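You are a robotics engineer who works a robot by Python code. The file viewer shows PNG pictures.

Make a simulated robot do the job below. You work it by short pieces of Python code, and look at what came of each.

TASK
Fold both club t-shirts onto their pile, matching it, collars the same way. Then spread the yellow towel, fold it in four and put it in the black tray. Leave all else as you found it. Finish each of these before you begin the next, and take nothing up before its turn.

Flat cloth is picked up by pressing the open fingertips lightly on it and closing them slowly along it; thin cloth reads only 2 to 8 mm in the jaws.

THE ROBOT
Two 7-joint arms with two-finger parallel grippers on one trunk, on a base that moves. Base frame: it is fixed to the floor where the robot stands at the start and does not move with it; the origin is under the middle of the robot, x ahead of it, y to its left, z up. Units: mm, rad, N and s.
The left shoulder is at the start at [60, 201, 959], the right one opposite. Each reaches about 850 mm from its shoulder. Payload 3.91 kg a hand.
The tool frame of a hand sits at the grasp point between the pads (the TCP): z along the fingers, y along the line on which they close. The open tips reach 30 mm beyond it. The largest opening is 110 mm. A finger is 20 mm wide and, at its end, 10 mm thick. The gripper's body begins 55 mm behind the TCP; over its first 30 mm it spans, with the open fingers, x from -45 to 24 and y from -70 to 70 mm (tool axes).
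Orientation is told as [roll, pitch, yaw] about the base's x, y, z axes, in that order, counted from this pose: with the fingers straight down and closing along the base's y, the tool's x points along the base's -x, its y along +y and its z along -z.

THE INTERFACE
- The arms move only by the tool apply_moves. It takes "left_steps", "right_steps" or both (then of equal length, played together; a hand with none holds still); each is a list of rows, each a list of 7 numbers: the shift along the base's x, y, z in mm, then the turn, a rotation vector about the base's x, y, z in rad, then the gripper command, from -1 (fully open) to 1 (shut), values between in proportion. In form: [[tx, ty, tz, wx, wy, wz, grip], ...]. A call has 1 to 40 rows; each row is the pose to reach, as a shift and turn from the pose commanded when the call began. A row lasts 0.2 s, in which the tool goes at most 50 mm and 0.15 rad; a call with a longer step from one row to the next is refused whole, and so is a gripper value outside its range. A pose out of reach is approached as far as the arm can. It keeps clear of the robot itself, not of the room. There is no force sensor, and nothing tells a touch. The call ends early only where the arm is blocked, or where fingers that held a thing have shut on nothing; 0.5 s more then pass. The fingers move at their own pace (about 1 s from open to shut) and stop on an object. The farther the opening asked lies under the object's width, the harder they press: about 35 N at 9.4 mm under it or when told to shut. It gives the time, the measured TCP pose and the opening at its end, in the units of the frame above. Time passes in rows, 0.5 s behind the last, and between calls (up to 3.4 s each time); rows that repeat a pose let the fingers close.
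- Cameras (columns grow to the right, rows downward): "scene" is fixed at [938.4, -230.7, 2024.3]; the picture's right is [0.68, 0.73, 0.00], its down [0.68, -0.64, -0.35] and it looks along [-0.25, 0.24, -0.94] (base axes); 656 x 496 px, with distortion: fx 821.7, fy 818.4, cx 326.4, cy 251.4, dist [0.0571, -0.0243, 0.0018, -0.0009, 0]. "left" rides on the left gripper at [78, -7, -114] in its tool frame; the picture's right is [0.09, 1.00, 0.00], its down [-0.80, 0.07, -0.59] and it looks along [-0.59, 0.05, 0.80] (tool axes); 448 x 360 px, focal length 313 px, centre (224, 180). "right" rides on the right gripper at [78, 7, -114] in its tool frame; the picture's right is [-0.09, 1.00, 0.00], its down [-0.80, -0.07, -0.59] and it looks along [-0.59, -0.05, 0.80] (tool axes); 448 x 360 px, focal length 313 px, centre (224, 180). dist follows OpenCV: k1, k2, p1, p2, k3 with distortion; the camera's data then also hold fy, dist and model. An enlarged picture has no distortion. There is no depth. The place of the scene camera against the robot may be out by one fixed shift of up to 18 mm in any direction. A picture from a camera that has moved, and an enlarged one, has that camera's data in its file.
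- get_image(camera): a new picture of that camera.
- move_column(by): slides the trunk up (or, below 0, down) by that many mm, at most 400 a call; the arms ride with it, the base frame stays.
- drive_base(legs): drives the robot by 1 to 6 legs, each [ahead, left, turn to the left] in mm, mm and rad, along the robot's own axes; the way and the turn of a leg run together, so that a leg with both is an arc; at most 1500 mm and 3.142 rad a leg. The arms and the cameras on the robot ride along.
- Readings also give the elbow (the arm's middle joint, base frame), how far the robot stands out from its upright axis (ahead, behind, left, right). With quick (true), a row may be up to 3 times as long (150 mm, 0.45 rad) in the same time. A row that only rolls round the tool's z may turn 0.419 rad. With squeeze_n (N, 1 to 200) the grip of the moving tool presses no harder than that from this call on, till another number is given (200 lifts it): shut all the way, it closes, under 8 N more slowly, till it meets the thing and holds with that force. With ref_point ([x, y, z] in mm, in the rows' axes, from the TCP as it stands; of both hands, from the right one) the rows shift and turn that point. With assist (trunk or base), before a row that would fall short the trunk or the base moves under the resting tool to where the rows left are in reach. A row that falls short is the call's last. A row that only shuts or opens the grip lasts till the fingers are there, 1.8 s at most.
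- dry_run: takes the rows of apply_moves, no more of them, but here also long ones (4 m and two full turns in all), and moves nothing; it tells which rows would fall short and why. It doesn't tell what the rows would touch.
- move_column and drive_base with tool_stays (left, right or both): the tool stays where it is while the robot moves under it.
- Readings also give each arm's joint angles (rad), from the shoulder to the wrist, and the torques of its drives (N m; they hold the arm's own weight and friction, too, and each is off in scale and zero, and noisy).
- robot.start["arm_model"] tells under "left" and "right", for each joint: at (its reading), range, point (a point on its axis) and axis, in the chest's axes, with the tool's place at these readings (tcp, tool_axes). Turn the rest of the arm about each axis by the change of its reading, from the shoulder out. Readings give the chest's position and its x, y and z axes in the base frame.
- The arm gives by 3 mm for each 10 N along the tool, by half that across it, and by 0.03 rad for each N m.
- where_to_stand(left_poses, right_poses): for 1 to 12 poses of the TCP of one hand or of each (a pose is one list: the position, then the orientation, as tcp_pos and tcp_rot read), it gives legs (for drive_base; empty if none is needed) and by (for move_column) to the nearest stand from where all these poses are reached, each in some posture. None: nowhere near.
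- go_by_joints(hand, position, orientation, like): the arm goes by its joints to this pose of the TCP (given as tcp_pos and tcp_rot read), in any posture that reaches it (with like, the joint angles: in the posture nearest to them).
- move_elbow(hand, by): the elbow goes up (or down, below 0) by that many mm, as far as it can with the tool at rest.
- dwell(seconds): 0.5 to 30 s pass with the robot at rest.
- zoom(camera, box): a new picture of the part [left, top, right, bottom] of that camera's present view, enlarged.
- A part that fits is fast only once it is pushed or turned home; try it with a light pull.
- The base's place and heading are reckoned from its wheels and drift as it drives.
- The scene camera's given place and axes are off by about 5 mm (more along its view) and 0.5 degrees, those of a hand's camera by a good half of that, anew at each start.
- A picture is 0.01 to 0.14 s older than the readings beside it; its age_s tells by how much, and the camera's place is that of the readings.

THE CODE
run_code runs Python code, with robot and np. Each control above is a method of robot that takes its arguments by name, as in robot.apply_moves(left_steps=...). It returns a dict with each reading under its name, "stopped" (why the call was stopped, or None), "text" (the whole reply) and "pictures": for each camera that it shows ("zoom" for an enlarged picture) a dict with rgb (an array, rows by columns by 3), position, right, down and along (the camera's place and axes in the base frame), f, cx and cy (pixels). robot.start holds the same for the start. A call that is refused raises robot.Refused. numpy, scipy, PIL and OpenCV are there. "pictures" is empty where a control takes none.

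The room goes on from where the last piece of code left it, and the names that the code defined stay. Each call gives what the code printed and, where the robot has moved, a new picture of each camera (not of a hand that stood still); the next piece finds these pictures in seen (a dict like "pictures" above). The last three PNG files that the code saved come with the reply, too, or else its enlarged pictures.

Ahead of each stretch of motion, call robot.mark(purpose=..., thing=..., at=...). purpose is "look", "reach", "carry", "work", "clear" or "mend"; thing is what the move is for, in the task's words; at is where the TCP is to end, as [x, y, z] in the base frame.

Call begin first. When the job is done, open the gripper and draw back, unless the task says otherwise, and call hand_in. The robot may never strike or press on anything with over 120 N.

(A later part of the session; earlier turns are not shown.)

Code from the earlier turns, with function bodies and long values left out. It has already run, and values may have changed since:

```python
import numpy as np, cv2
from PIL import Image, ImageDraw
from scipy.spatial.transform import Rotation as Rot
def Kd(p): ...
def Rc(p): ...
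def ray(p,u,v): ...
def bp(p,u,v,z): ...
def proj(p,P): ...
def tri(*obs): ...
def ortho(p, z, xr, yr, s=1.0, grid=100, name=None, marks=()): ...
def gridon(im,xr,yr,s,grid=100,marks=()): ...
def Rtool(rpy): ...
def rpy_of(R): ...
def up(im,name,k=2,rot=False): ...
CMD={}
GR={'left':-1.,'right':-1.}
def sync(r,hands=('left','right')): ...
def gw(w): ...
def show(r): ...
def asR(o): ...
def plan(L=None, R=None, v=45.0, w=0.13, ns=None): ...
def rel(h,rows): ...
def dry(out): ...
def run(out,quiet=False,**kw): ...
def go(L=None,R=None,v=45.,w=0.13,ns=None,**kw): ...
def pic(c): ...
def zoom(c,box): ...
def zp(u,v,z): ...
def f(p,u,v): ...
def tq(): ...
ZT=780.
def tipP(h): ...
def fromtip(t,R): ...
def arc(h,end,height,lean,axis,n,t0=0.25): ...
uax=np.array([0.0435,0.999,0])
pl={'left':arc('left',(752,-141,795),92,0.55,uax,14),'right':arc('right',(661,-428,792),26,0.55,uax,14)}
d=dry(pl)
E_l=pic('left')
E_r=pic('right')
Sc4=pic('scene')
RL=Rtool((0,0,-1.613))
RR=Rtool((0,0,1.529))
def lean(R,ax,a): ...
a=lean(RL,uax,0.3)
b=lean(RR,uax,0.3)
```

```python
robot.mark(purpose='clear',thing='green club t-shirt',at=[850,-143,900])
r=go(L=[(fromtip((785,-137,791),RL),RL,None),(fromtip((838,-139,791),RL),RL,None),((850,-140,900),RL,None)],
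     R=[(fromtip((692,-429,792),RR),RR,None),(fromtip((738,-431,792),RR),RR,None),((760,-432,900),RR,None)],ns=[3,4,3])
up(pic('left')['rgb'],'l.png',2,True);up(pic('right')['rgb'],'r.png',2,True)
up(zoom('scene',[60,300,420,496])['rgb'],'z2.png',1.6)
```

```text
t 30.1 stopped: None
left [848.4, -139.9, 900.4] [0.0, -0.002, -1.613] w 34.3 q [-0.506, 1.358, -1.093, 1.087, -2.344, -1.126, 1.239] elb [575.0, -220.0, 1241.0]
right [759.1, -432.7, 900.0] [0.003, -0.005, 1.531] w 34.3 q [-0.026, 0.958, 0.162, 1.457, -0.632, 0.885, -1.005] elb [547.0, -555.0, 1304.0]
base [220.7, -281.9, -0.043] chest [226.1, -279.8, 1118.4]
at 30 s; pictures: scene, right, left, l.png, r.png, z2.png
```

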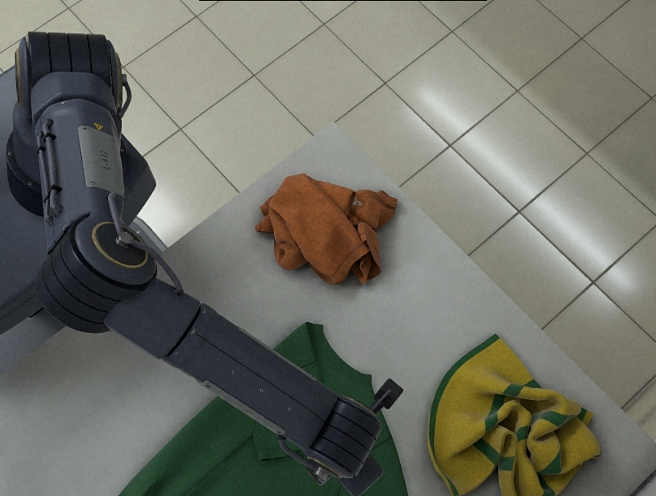

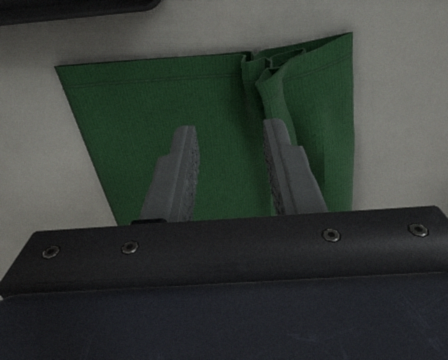

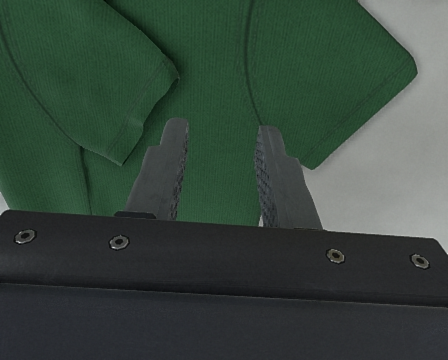

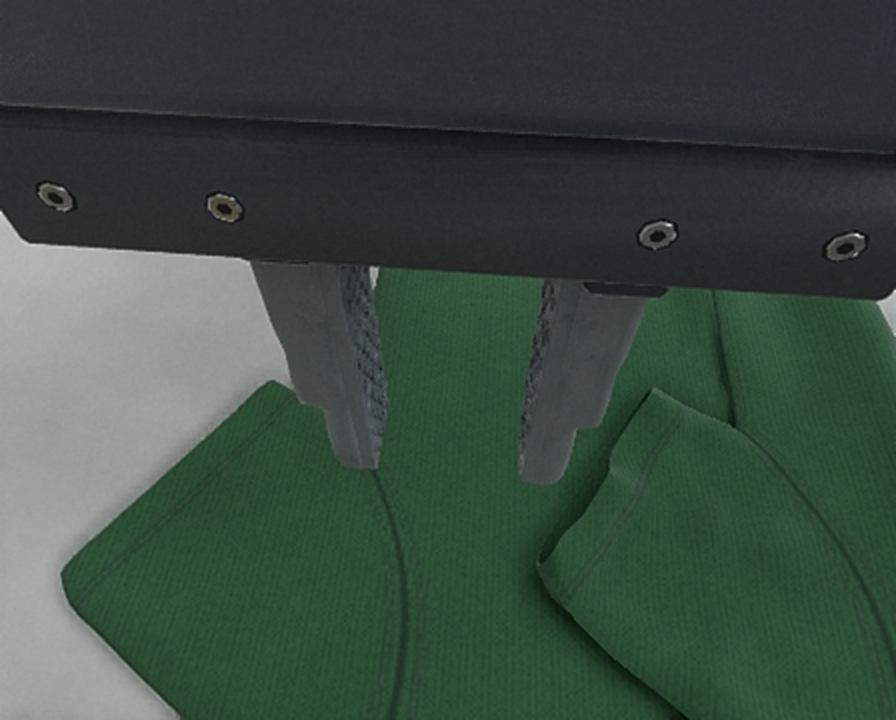

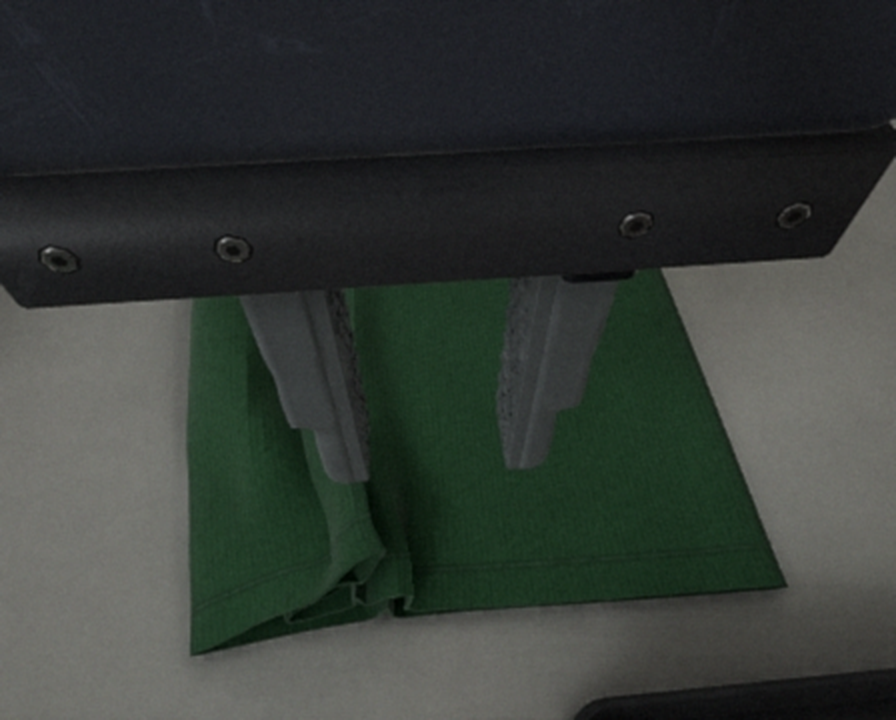

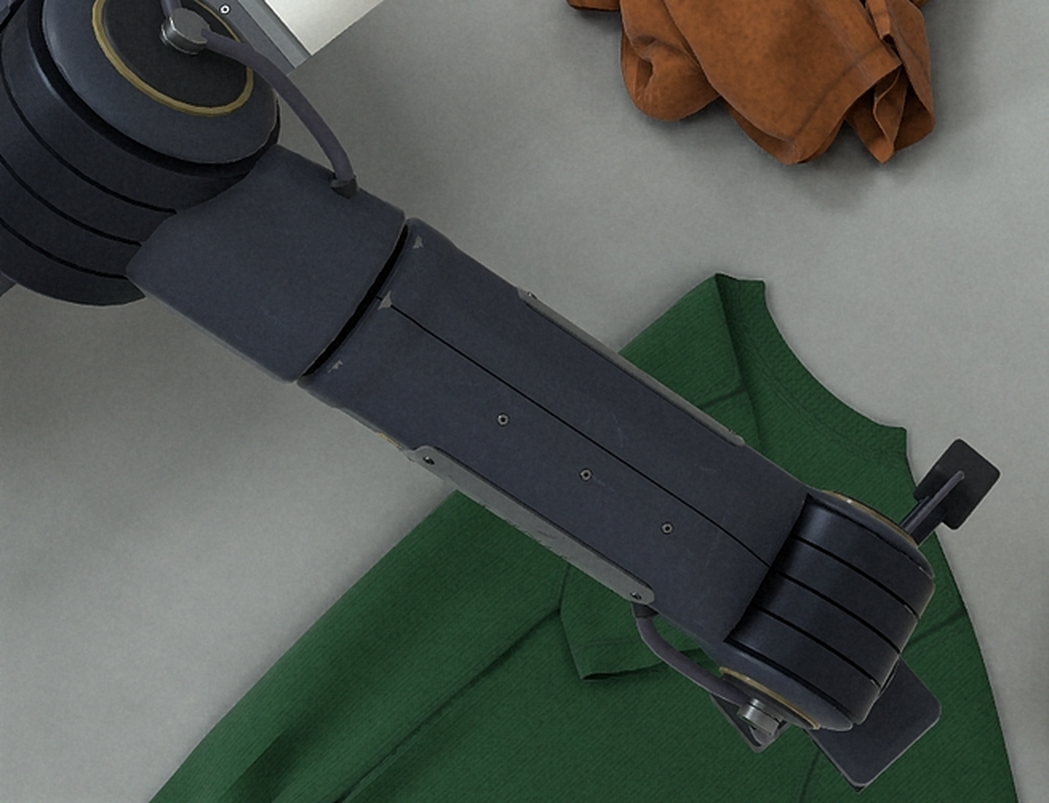

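```python
F_l=pic('left');F_r=pic('right');Sc5=pic('scene')
a=ortho(F_r,783,(550,1050),(-520,30),1.6);b=ortho(F_l,783,(550,1050),(-520,30),1.6);c=ortho(Sc5,783,(550,1050),(-520,30),1.6)
Image.fromarray(np.hstack([gridon(a,(550,1050),(-520,30),1.6,50),gridon(b,(550,1050),(-520,30),1.6,50)])).save('o.png')
Image.fromarray(gridon(c,(550,1050),(-520,30),1.6,50)).save('o2.png')
up(zoom('right',[210,15,370,130])['rgb'],'z1.png',2,True)
```

```text
at 30 s; pictures: o.png, o2.png, z1.png
```

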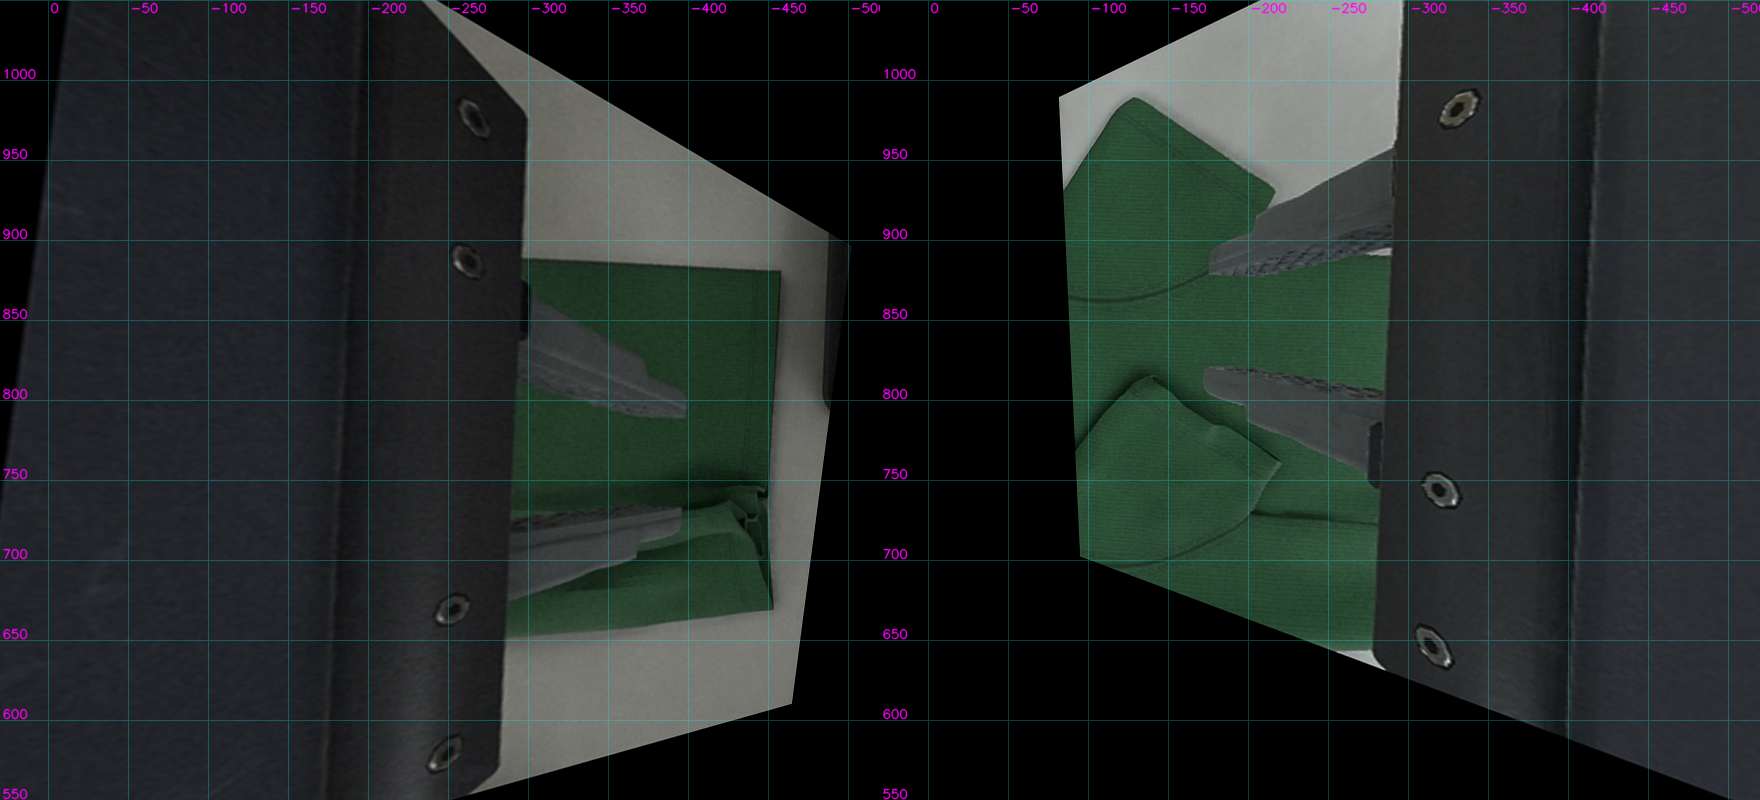

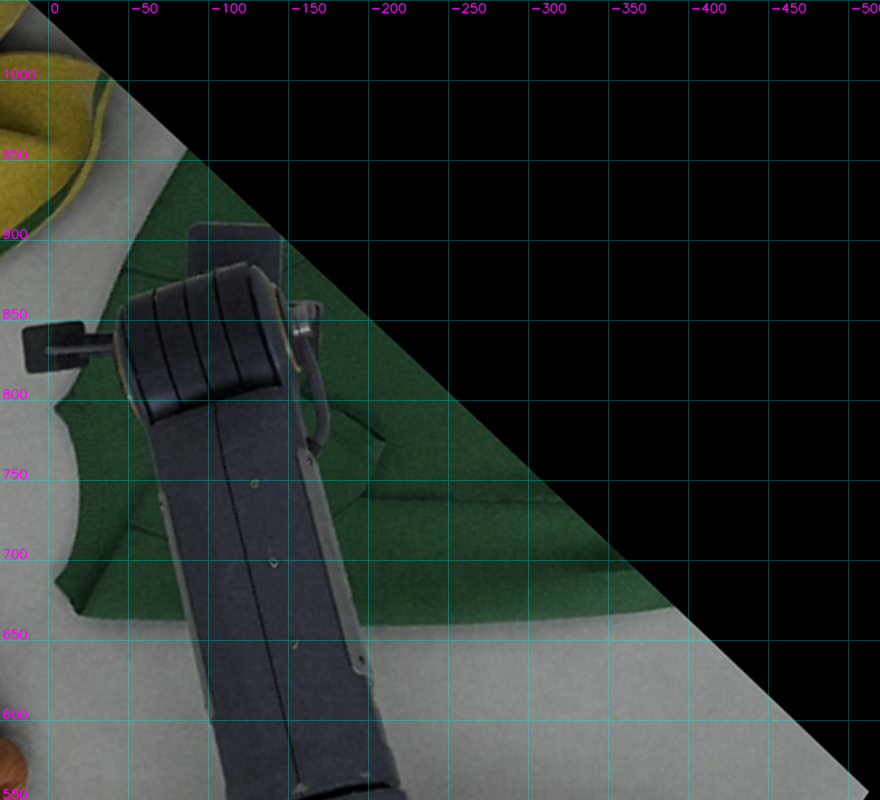

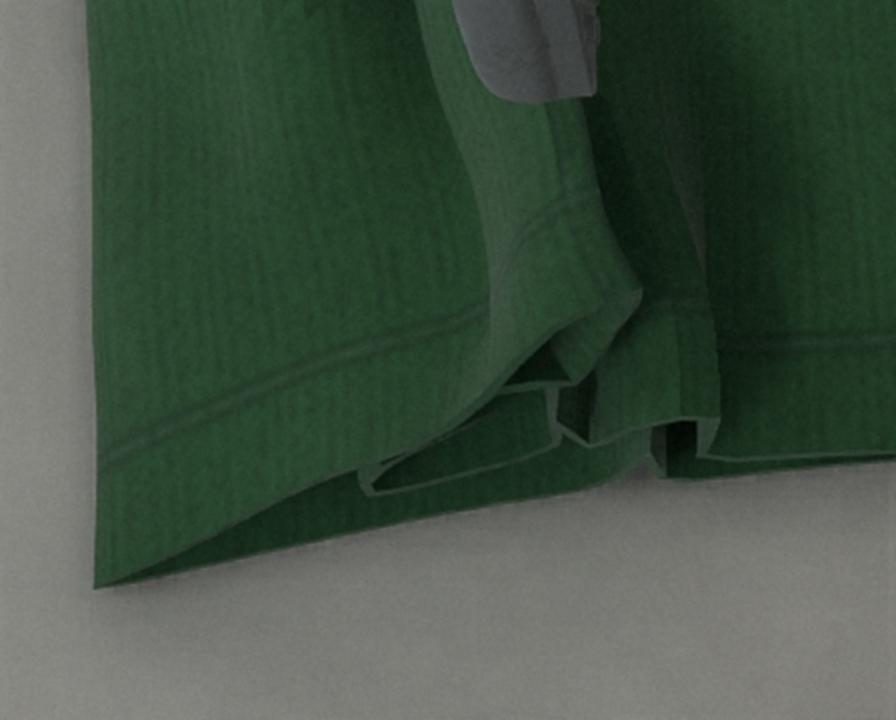

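```python
robot.mark(purpose='mend',thing='green club t-shirt',at=[650,-431,813])
r=go(R=[((686,-433,840),RR,gw(4)),((684,-433,812.5),RR,None),((651,-431.5,812.5),RR,None)],ns=[4,3,5]); tq()
up(pic('right')['rgb'],'r.png',2,True)
```

```text
t 32.8 stopped: None
left [848.3, -139.8, 900.1] [0.0, -0.002, -1.613] w 34.3 q [-0.506, 1.358, -1.091, 1.086, -2.344, -1.126, 1.239] elb [575.0, -219.0, 1240.0]
right [650.5, -430.8, 813.6] [-0.004, -0.003, 1.529] w 4.2 q [-0.115, 0.998, -0.042, 1.859, -0.805, 0.436, -0.721] elb [555.0, -528.0, 1302.0]
base [220.8, -281.9, -0.043] chest [225.8, -279.6, 1118.3]
tq [-7.47, -18.23, -3.43, -4.5, 0.04, -0.01, 0.03] [-5.35, -12.1, 0.62, -0.78, 0.18, 0.2, -0.06]
at 33 s; pictures: scene, right, r.png
```

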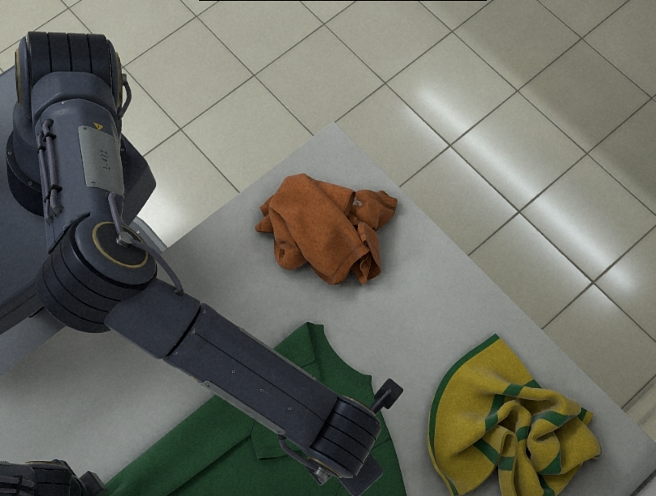

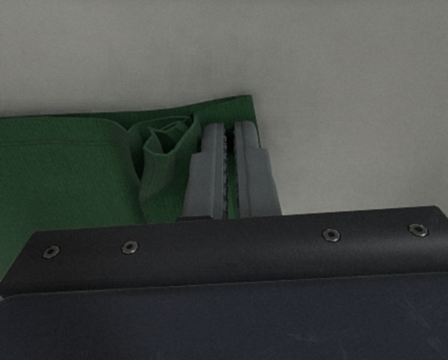

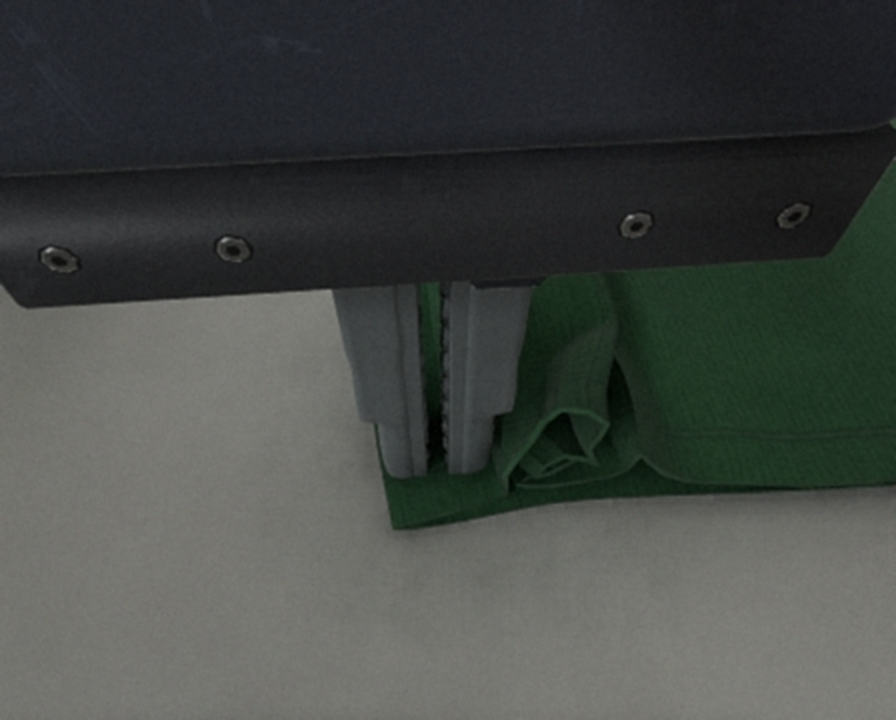

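```python
robot.mark(purpose='reach',thing='green club t-shirt',at=[760,-440,900])
r=go(R=[((652,-432,850),RR,None),((730,-445,900),RR,gw(30))],ns=[2,3])
G_r=pic('right');up(G_r['rgb'],'r.png',2,True)
up(zoom('right',[200,15,400,160])['rgb'],'z1.png',2,True)
ortho(G_r,783,(550,950),(-520,-200),2,grid=50,name='o.png');
```

```text
t 34.3 stopped: None
left [848.4, -140.0, 900.1] [0.0, -0.002, -1.613] w 34.3 q [-0.506, 1.358, -1.091, 1.087, -2.344, -1.126, 1.239] elb [575.0, -220.0, 1241.0]
right [728.9, -444.8, 900.4] [0.004, -0.004, 1.529] w 29.9 q [-0.019, 0.887, 0.136, 1.597, -0.642, 0.813, -0.983] elb [533.0, -563.0, 1321.0]
base [220.7, -281.9, -0.043] chest [226.1, -279.8, 1118.3]
at 34 s; pictures: scene, right, r.png, z1.png, o.png
```

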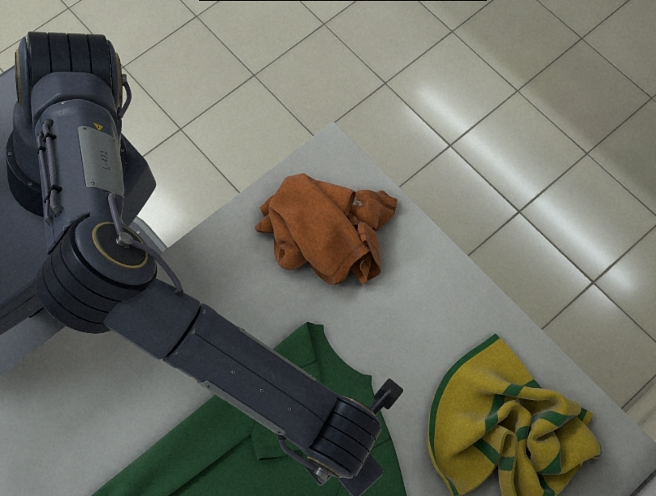

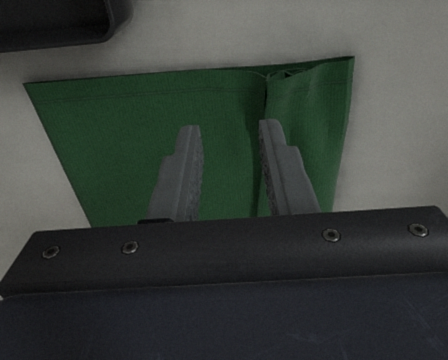

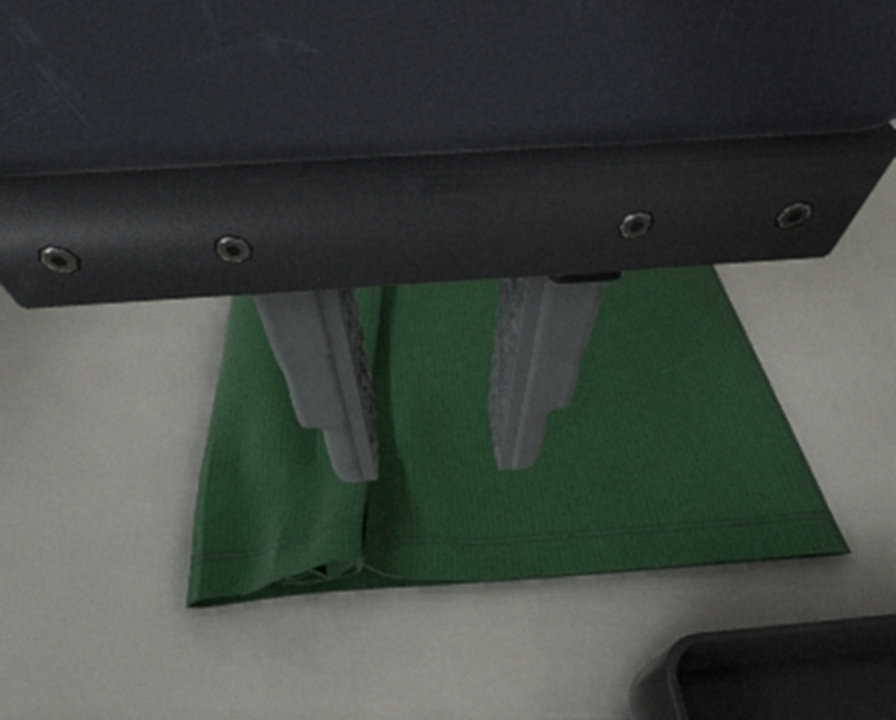

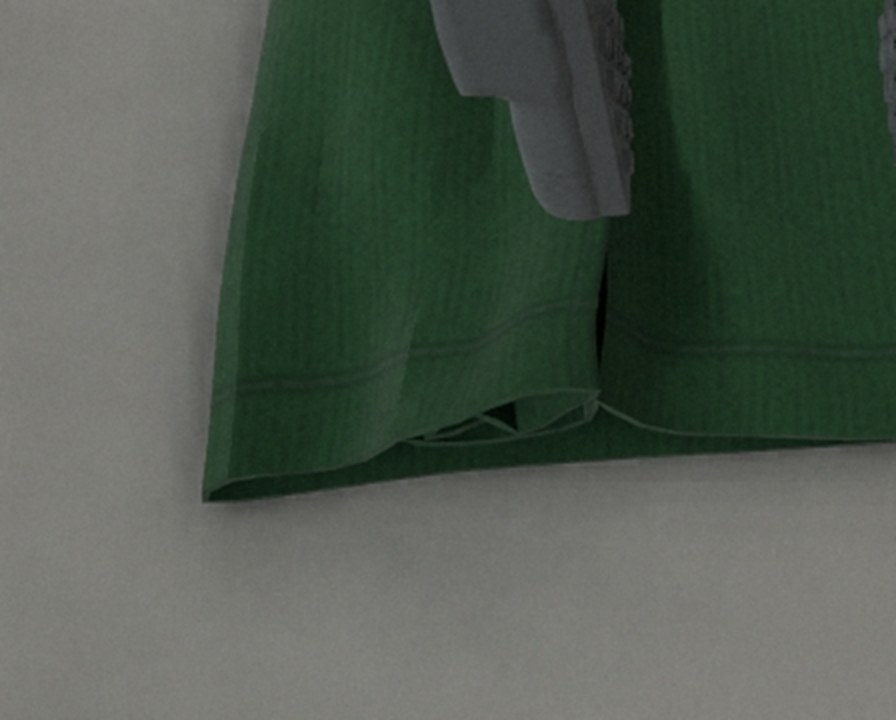

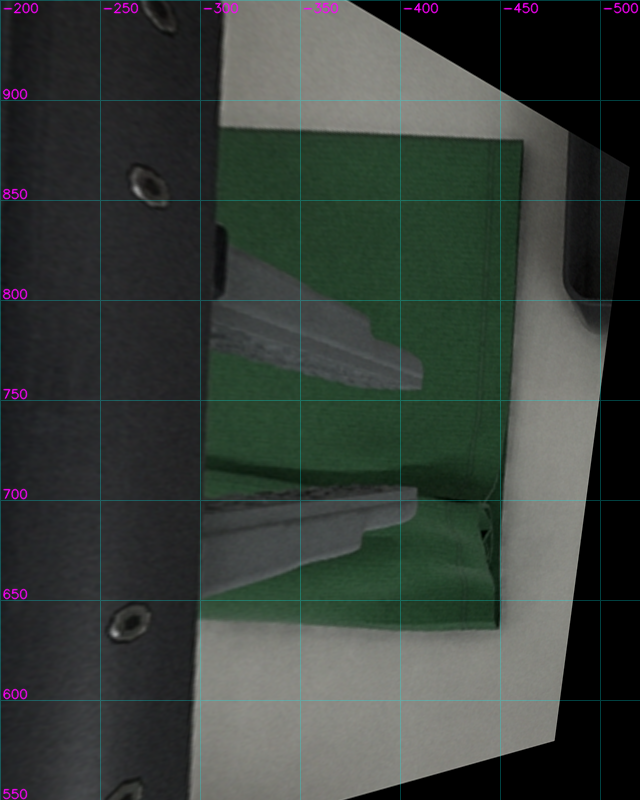

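```python
robot.mark(purpose='reach',thing='green club t-shirt',at=[945,-148,810])
r=robot.drive_base(legs=[[55,0,0]]); show(r); sync(r)
pl=plan(L=[((945,-148,850),RL,gw(40))],R=[((857,-441,850),RR,gw(32))],v=30)
d=dry(pl)
if 'every row' in d['text']:
    r=run(pl)
    H_l=pic('left');H_r=pic('right')
    a=ortho(H_r,783,(750,1030),(-520,-330),2.5);b=ortho(H_l,783,(750,1030),(-260,-70),2.5)
    Image.fromarray(np.hstack([gridon(b,(750,1030),(-260,-70),2.5,20),gridon(a,(750,1030),(-520,-330),2.5,20)])).save('o.png')
```

```text
t 35.8 stopped: None
left [902.7, -141.6, 900.2] [0.0, -0.002, -1.611] w 34.3 q [-0.506, 1.358, -1.091, 1.087, -2.344, -1.126, 1.239] elb [630.0, -221.0, 1241.0]
right [783.1, -446.8, 899.9] [0.0, -0.003, 1.531] w 29.9 q [-0.019, 0.885, 0.134, 1.6, -0.646, 0.808, -0.979] elb [587.0, -565.0, 1321.0]
base [278.4, -283.0, -0.042] chest [280.7, -282.1, 1118.4]
DRY 3 rows: every row is in reach
t 36.9 stopped: None
left [945.3, -148.0, 849.9] [-0.002, 0.0, -1.611] w 40.3 q [-0.349, 1.517, -1.082, 0.764, -2.33, -1.182, 1.351] elb [659.0, -199.0, 1175.0]
right [856.5, -441.4, 850.0] [0.003, -0.004, 1.531] w 33.0 q [0.002, 1.141, 0.145, 1.232, -0.628, 0.901, -1.084] elb [634.0, -548.0, 1251.0]
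base [278.3, -283.0, -0.042] chest [280.8, -282.1, 1118.4]
at 37 s; pictures: scene, right, left, o.png
```

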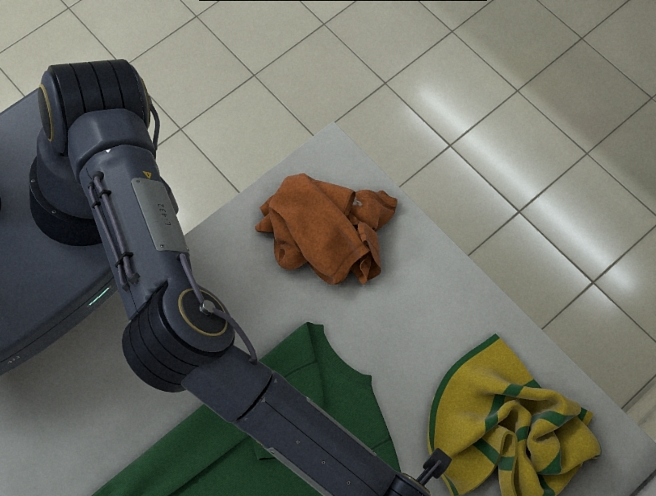

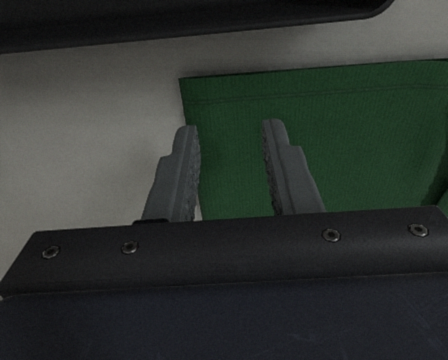

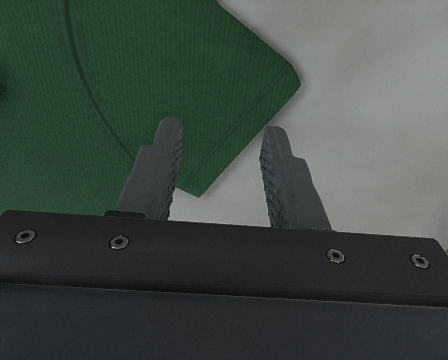

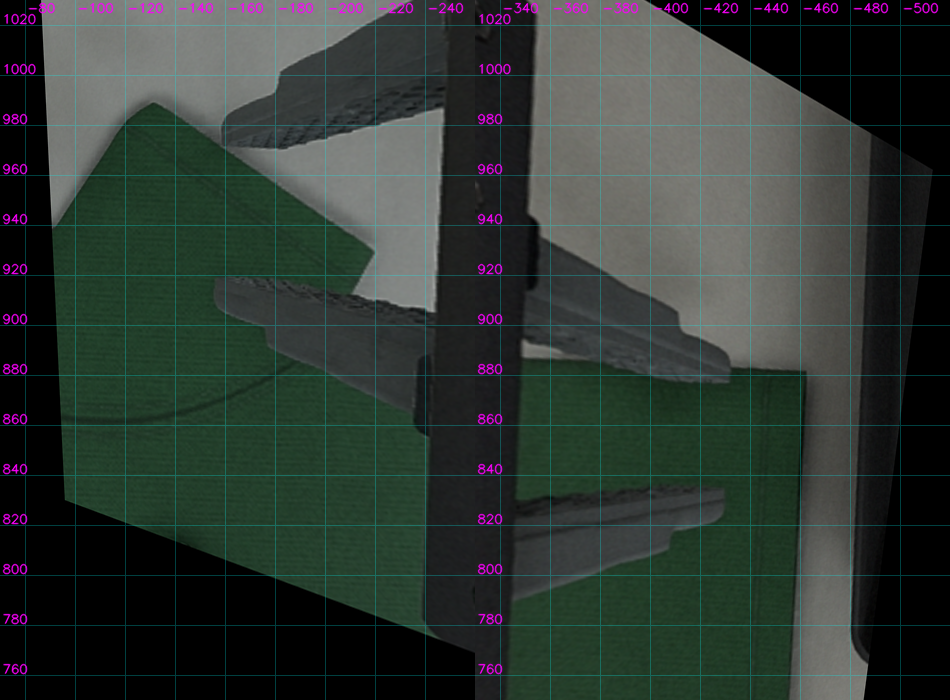

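```python
robot.mark(purpose='reach',thing='green club t-shirt',at=[927,-147,810])
r=go(L=[((946,-147,820),None,None),((946,-147,809.5),None,None),(None,None,None),((928,-146,810),None,1),(None,None,1)],
     R=[((858,-443,820),None,None),((858,-443,809.5),None,None),(None,None,None),((844,-442.5,810),None,1),(None,None,1)],ns=[2,2,1,6,2]); tq()
up(pic('left')['rgb'],'l.png',2,True);up(pic('right')['rgb'],'r.png',2,True)
```

```text
t 39.6 stopped: None
left [929.8, -146.0, 812.3] [0.004, 0.0, -1.614] w 3.4 q [-0.361, 1.555, -1.061, 0.853, -2.295, -1.08, 1.302] elb [657.0, -207.0, 1165.0]
right [845.8, -442.3, 812.9] [-0.003, 0.0, 1.529] w 3.6 q [0.012, 1.194, 0.113, 1.262, -0.654, 0.808, -1.054] elb [641.0, -545.0, 1234.0]
base [278.4, -283.0, -0.042] chest [280.5, -282.0, 1118.4]
tq [-6.64, -15.97, -2.39, -2.54, -0.09, -0.34, 0.05] [-5.37, -13.39, 0.71, -1.15, 0.19, 0.39, -0.03]
at 40 s; pictures: scene, right, left, l.png, r.png
```

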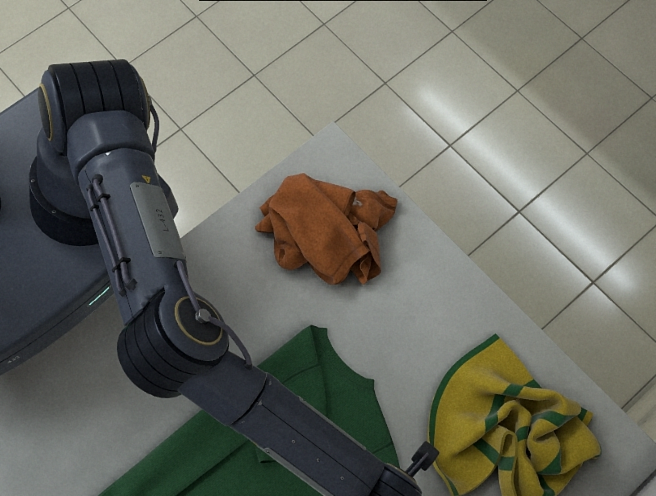

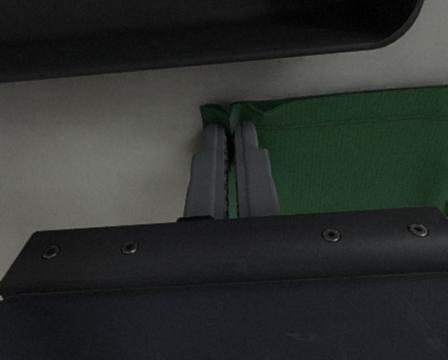

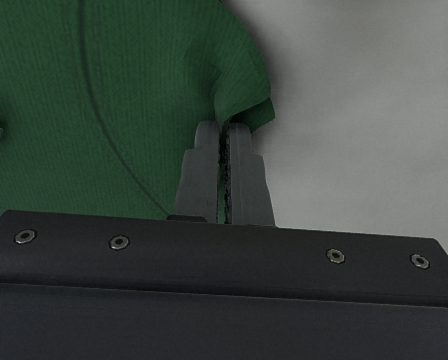

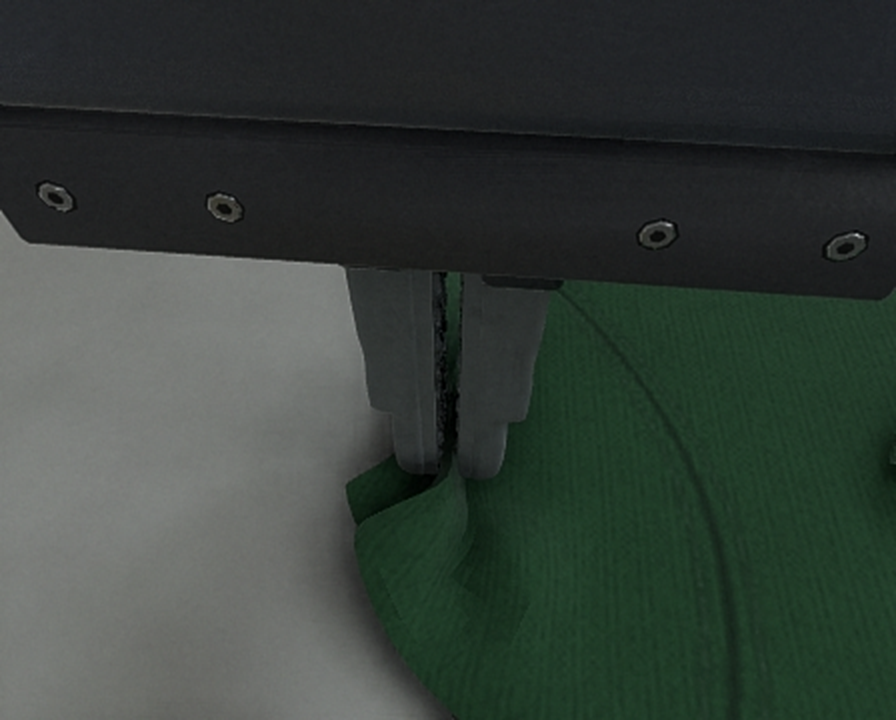

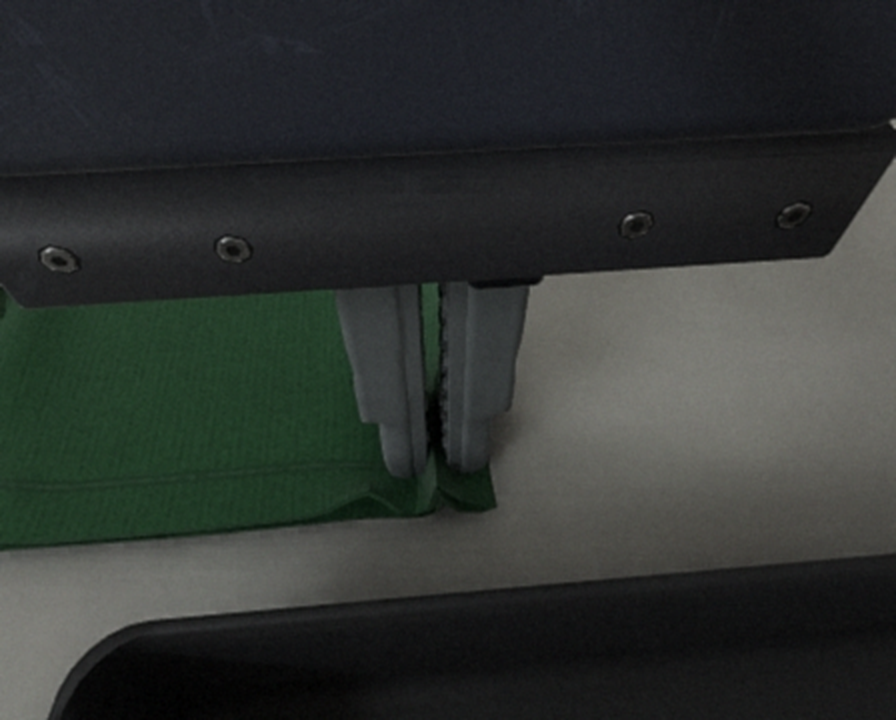

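```python
Sc6=pic('scene')
def gmask(im):
    im=im.astype(float); return (im[...,1]>1.25*im[...,0])&(im[...,1]>1.15*im[...,2])
def nearedge(p,ys,xr=(550,900),z=784):
    im=ortho(p,z,xr,(-520,30),2); m=cv2.morphologyEx(gmask(im).astype(np.uint8),cv2.MORPH_OPEN,np.ones((3,3)))
    out=[]
    for y in ys:
        c=np.nonzero(m[:,int((30-y)*2)])[0]
        out.append((y,xr[1]-c.max()/2 if len(c) else None))
    return out
print(nearedge(Sc5,[-25,-60,-220,-300,-380]));print(nearedge(Sc6,[-25,-60,-220,-300,-380]))
pl={'left':arc('left',(728,-138,800),84,-0.7,uax,14),'right':arc('right',(779,-440,800),24,-0.7,uax,14)}
d=dry(pl)
```

```text
[(-25, np.float64(665.0)), (-60, np.float64(663.0)), (-220, np.float64(659.5)), (-300, np.float64(663.0)), (-380, np.float64(670.0))]
[(-25, np.float64(673.0)), (-60, np.float64(670.5)), (-220, np.float64(682.0)), (-300, np.float64(656.5)), (-380, np.float64(653.0))]
DRY 14 rows: every row is in reach
at 40 s; pictures: scene
```

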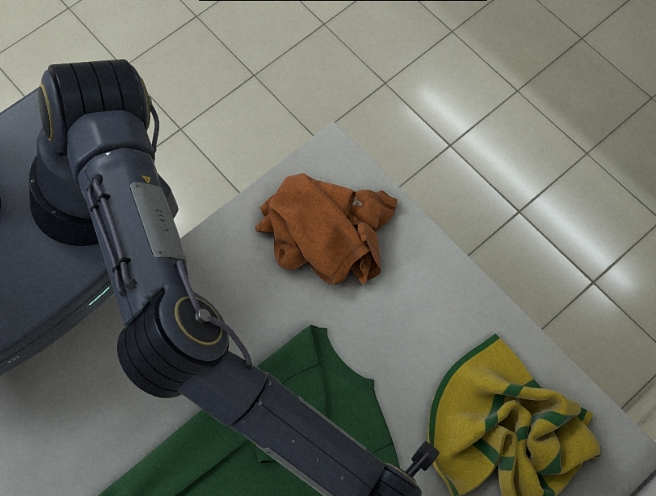

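```python
pl={'left':arc('left',(735,-138,802),80,-0.7,uax,14),'right':arc('right',(779,-440,800),22,-0.7,uax,14)}
robot.mark(purpose='work',thing='green club t-shirt',at=pl['left'][-1][0].round().tolist())
r=run(pl)
I_l=pic('left');I_r=pic('right')
up(I_l['rgb'],'l.png',2,True);up(I_r['rgb'],'r.png',2,True)
a=ortho(I_r,786,(600,900),(-520,-250),2);b=ortho(I_l,786,(600,900),(-320,-50),2)
Image.fromarray(np.hstack([gridon(b,(600,900),(-320,-50),2,25),gridon(a,(600,900),(-520,-250),2,25)])).save('o.png')
```

```text
t 43.8 stopped: None
left [715.7, -136.9, 824.9] [0.696, -0.002, -1.613] w 3.4 q [0.188, 1.061, 0.147, 2.267, -2.803, 0.981, 0.969] elb [641.0, 13.0, 1253.0]
right [760.2, -439.2, 823.4] [-0.695, 0.005, 1.529] w 3.4 q [-0.892, 1.515, -0.942, 2.073, -0.318, -0.688, -0.49] elb [551.0, -255.0, 1226.0]
base [278.4, -283.0, -0.042] chest [280.0, -281.0, 1117.4]
at 44 s; pictures: scene, right, left, l.png, r.png, o.png
```

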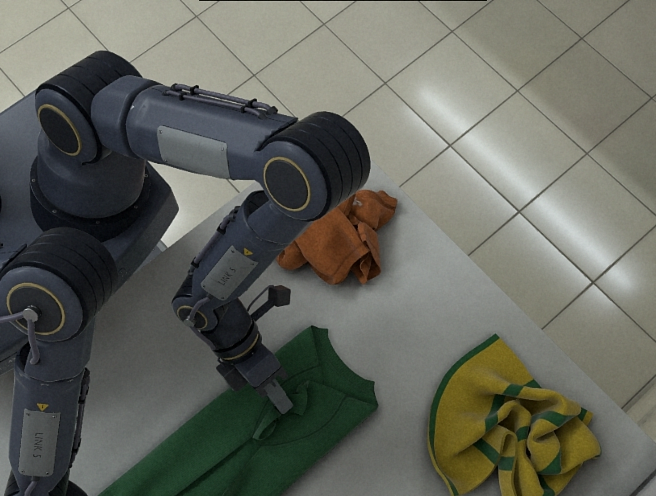

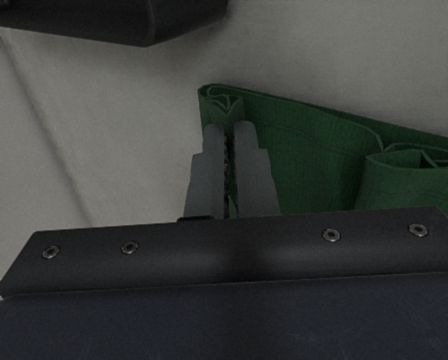

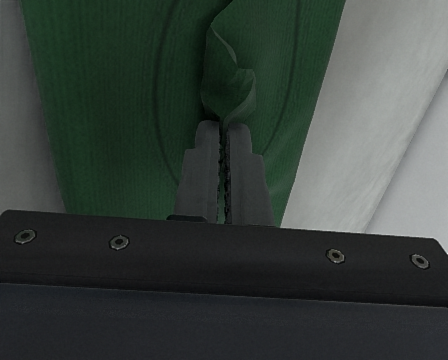

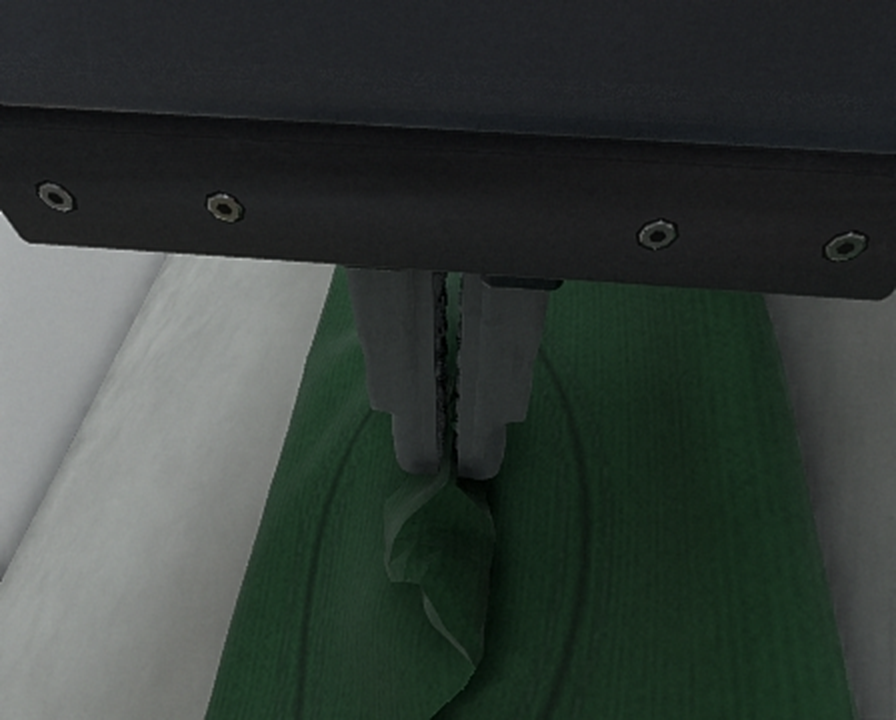

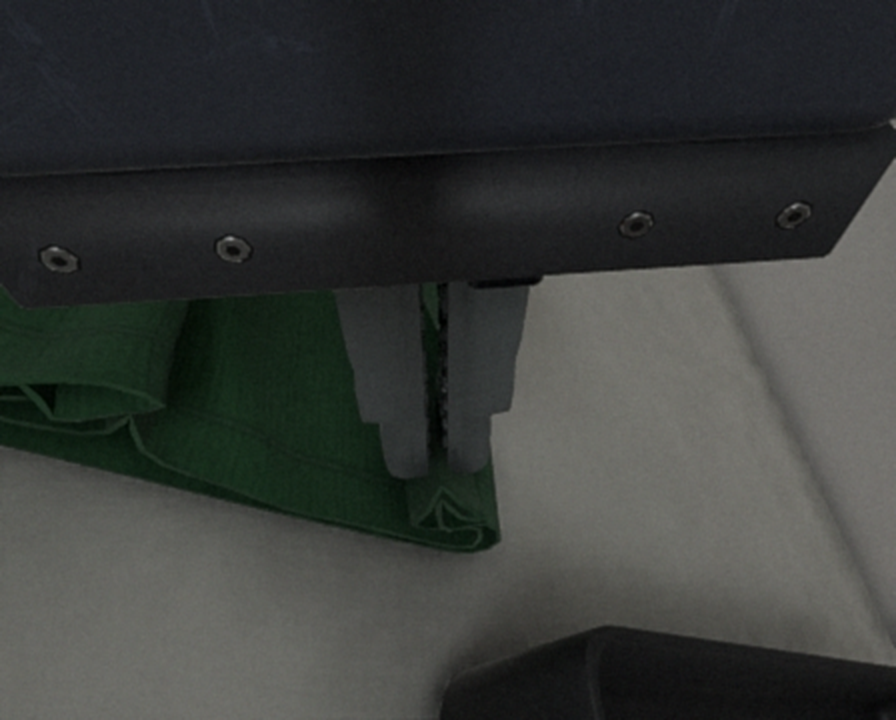

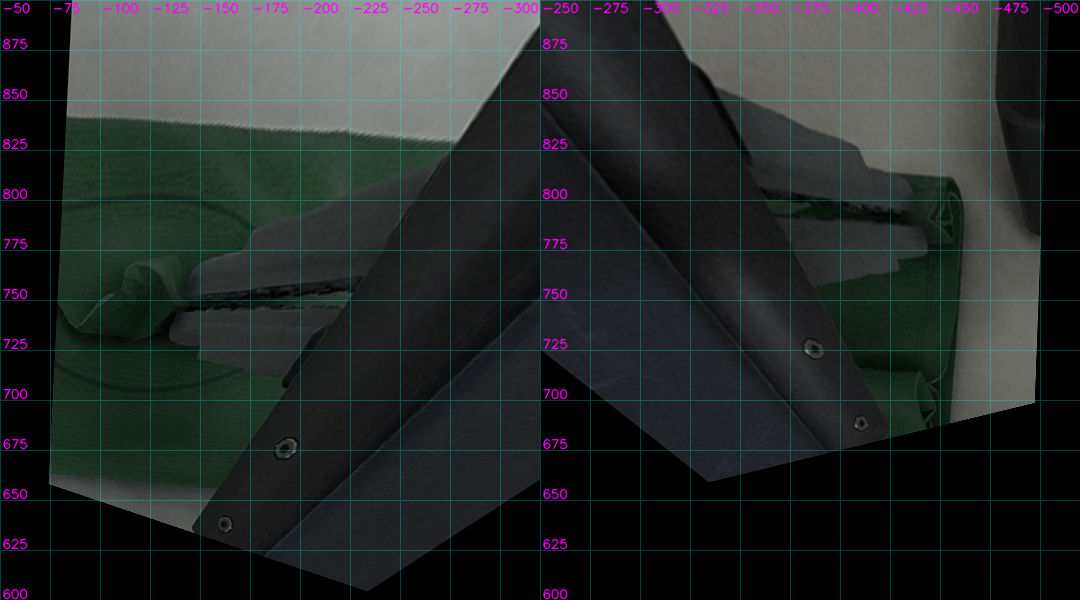

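```python
robot.mark(purpose='clear',thing='green club t-shirt',at=[720,-138,830])
a=lean(RL,uax,-0.35);b=lean(RR,uax,-0.35)
pl=plan(L=[(fromtip((727,-136,804),a),a,gw(30))],R=[(fromtip((772,-440,803),b),b,gw(26))],ns=[4])
d=dry(pl)
r=run(pl)
up(pic('left')['rgb'],'l.png',2,True);up(pic('right')['rgb'],'r.png',2,True)
```

```text
DRY 4 rows: every row is in reach
t 45.2 stopped: None
left [717.5, -135.8, 832.9] [0.351, -0.002, -1.614] w 29.9 q [-0.042, 0.895, -0.035, 2.129, -2.225, 0.391, 0.599] elb [612.0, -32.0, 1320.0]
right [762.7, -440.4, 831.5] [-0.351, 0.005, 1.527] w 25.5 q [-0.524, 1.075, -0.553, 1.909, -0.99, -0.063, -0.337] elb [590.0, -412.0, 1320.0]
base [278.4, -283.0, -0.042] chest [280.2, -281.2, 1117.5]
at 45 s; pictures: scene, right, left, l.png, r.png
```

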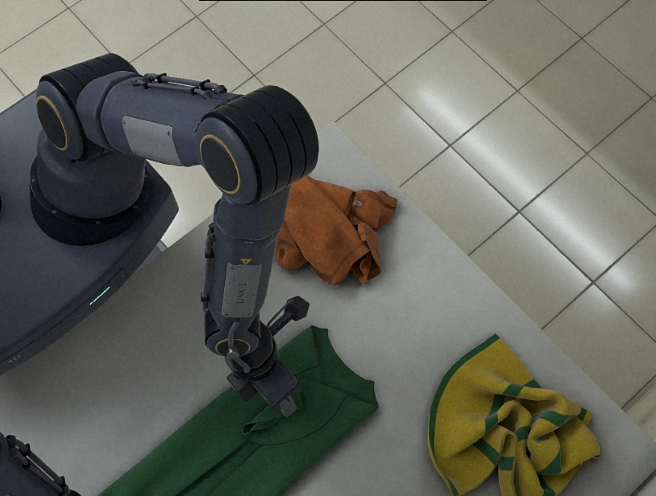

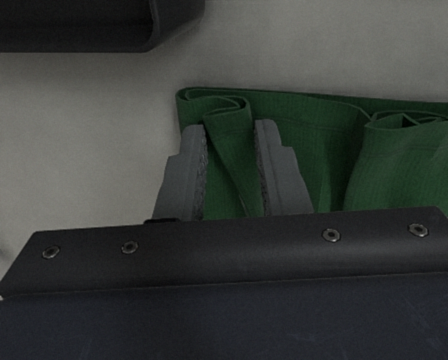

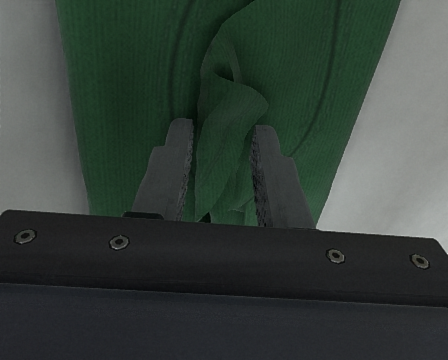

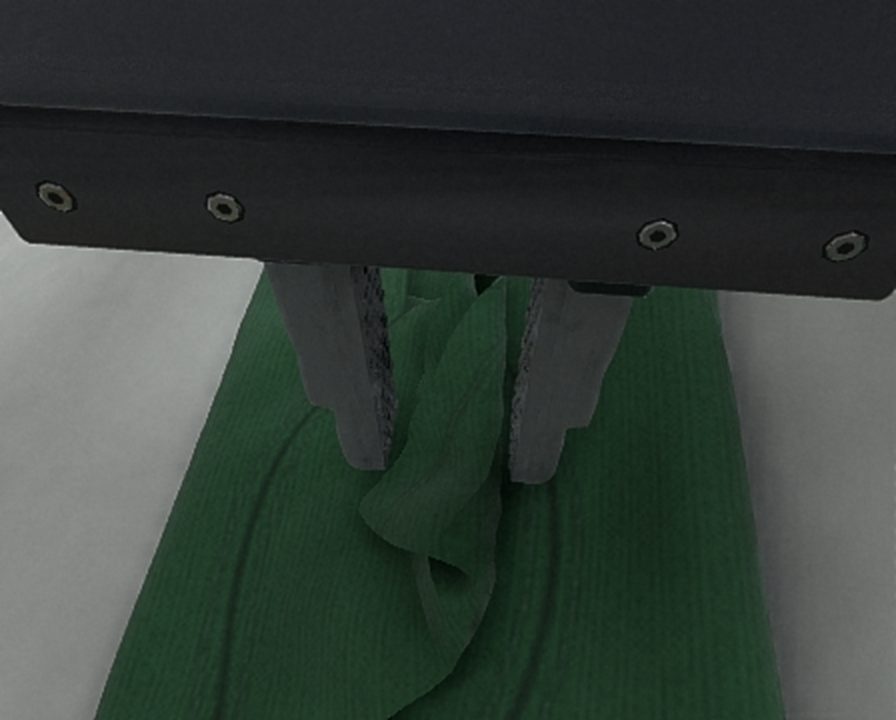

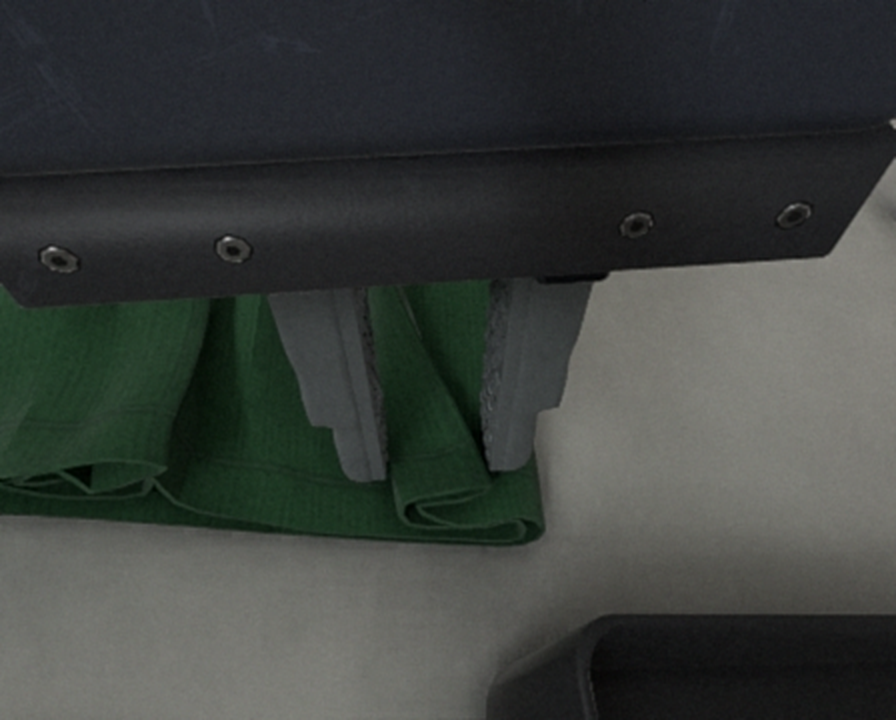

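```python
T=fromtip
pl=plan(L=[(T((735,-128,798),RL),RL,None),(T((712,-127,800),RL),RL,None),(T((690,-126,800),RL),RL,None),(T((660,-125,800),RL),RL,None),((665,-100,900),RL,None)],
        R=[(T((783,-440,795),RR),RR,None),(T((765,-440,803),RR),RR,None),(T((747,-440,806),RR),RR,None),(T((728,-440,806),RR),RR,None),((725,-445,900),RR,None)],ns=[3,2,2,2,3])
d=dry(pl)
r=run(pl)
J_l=pic('left');J_r=pic('right')
up(J_l['rgb'],'l.png',2,True);up(J_r['rgb'],'r.png',2,True)
up(zoom('scene',[60,300,420,496])['rgb'],'z2.png',1.6)
```

```text
DRY 12 rows: every row is in reach
t 49.1 stopped: None
left [665.3, -99.7, 900.3] [0.002, 0.002, -1.614] w 29.9 q [-0.845, 1.037, -1.114, 2.126, -2.14, -0.646, 0.709] elb [533.0, -237.0, 1355.0]
right [724.8, -445.2, 900.3] [0.002, 0.0, 1.529] w 25.5 q [0.0, 0.792, 0.168, 1.833, -0.752, 0.717, -0.827] elb [566.0, -577.0, 1341.0]
base [278.4, -283.0, -0.042] chest [280.0, -282.2, 1118.2]
at 49 s; pictures: scene, right, left, l.png, r.png, z2.png
```

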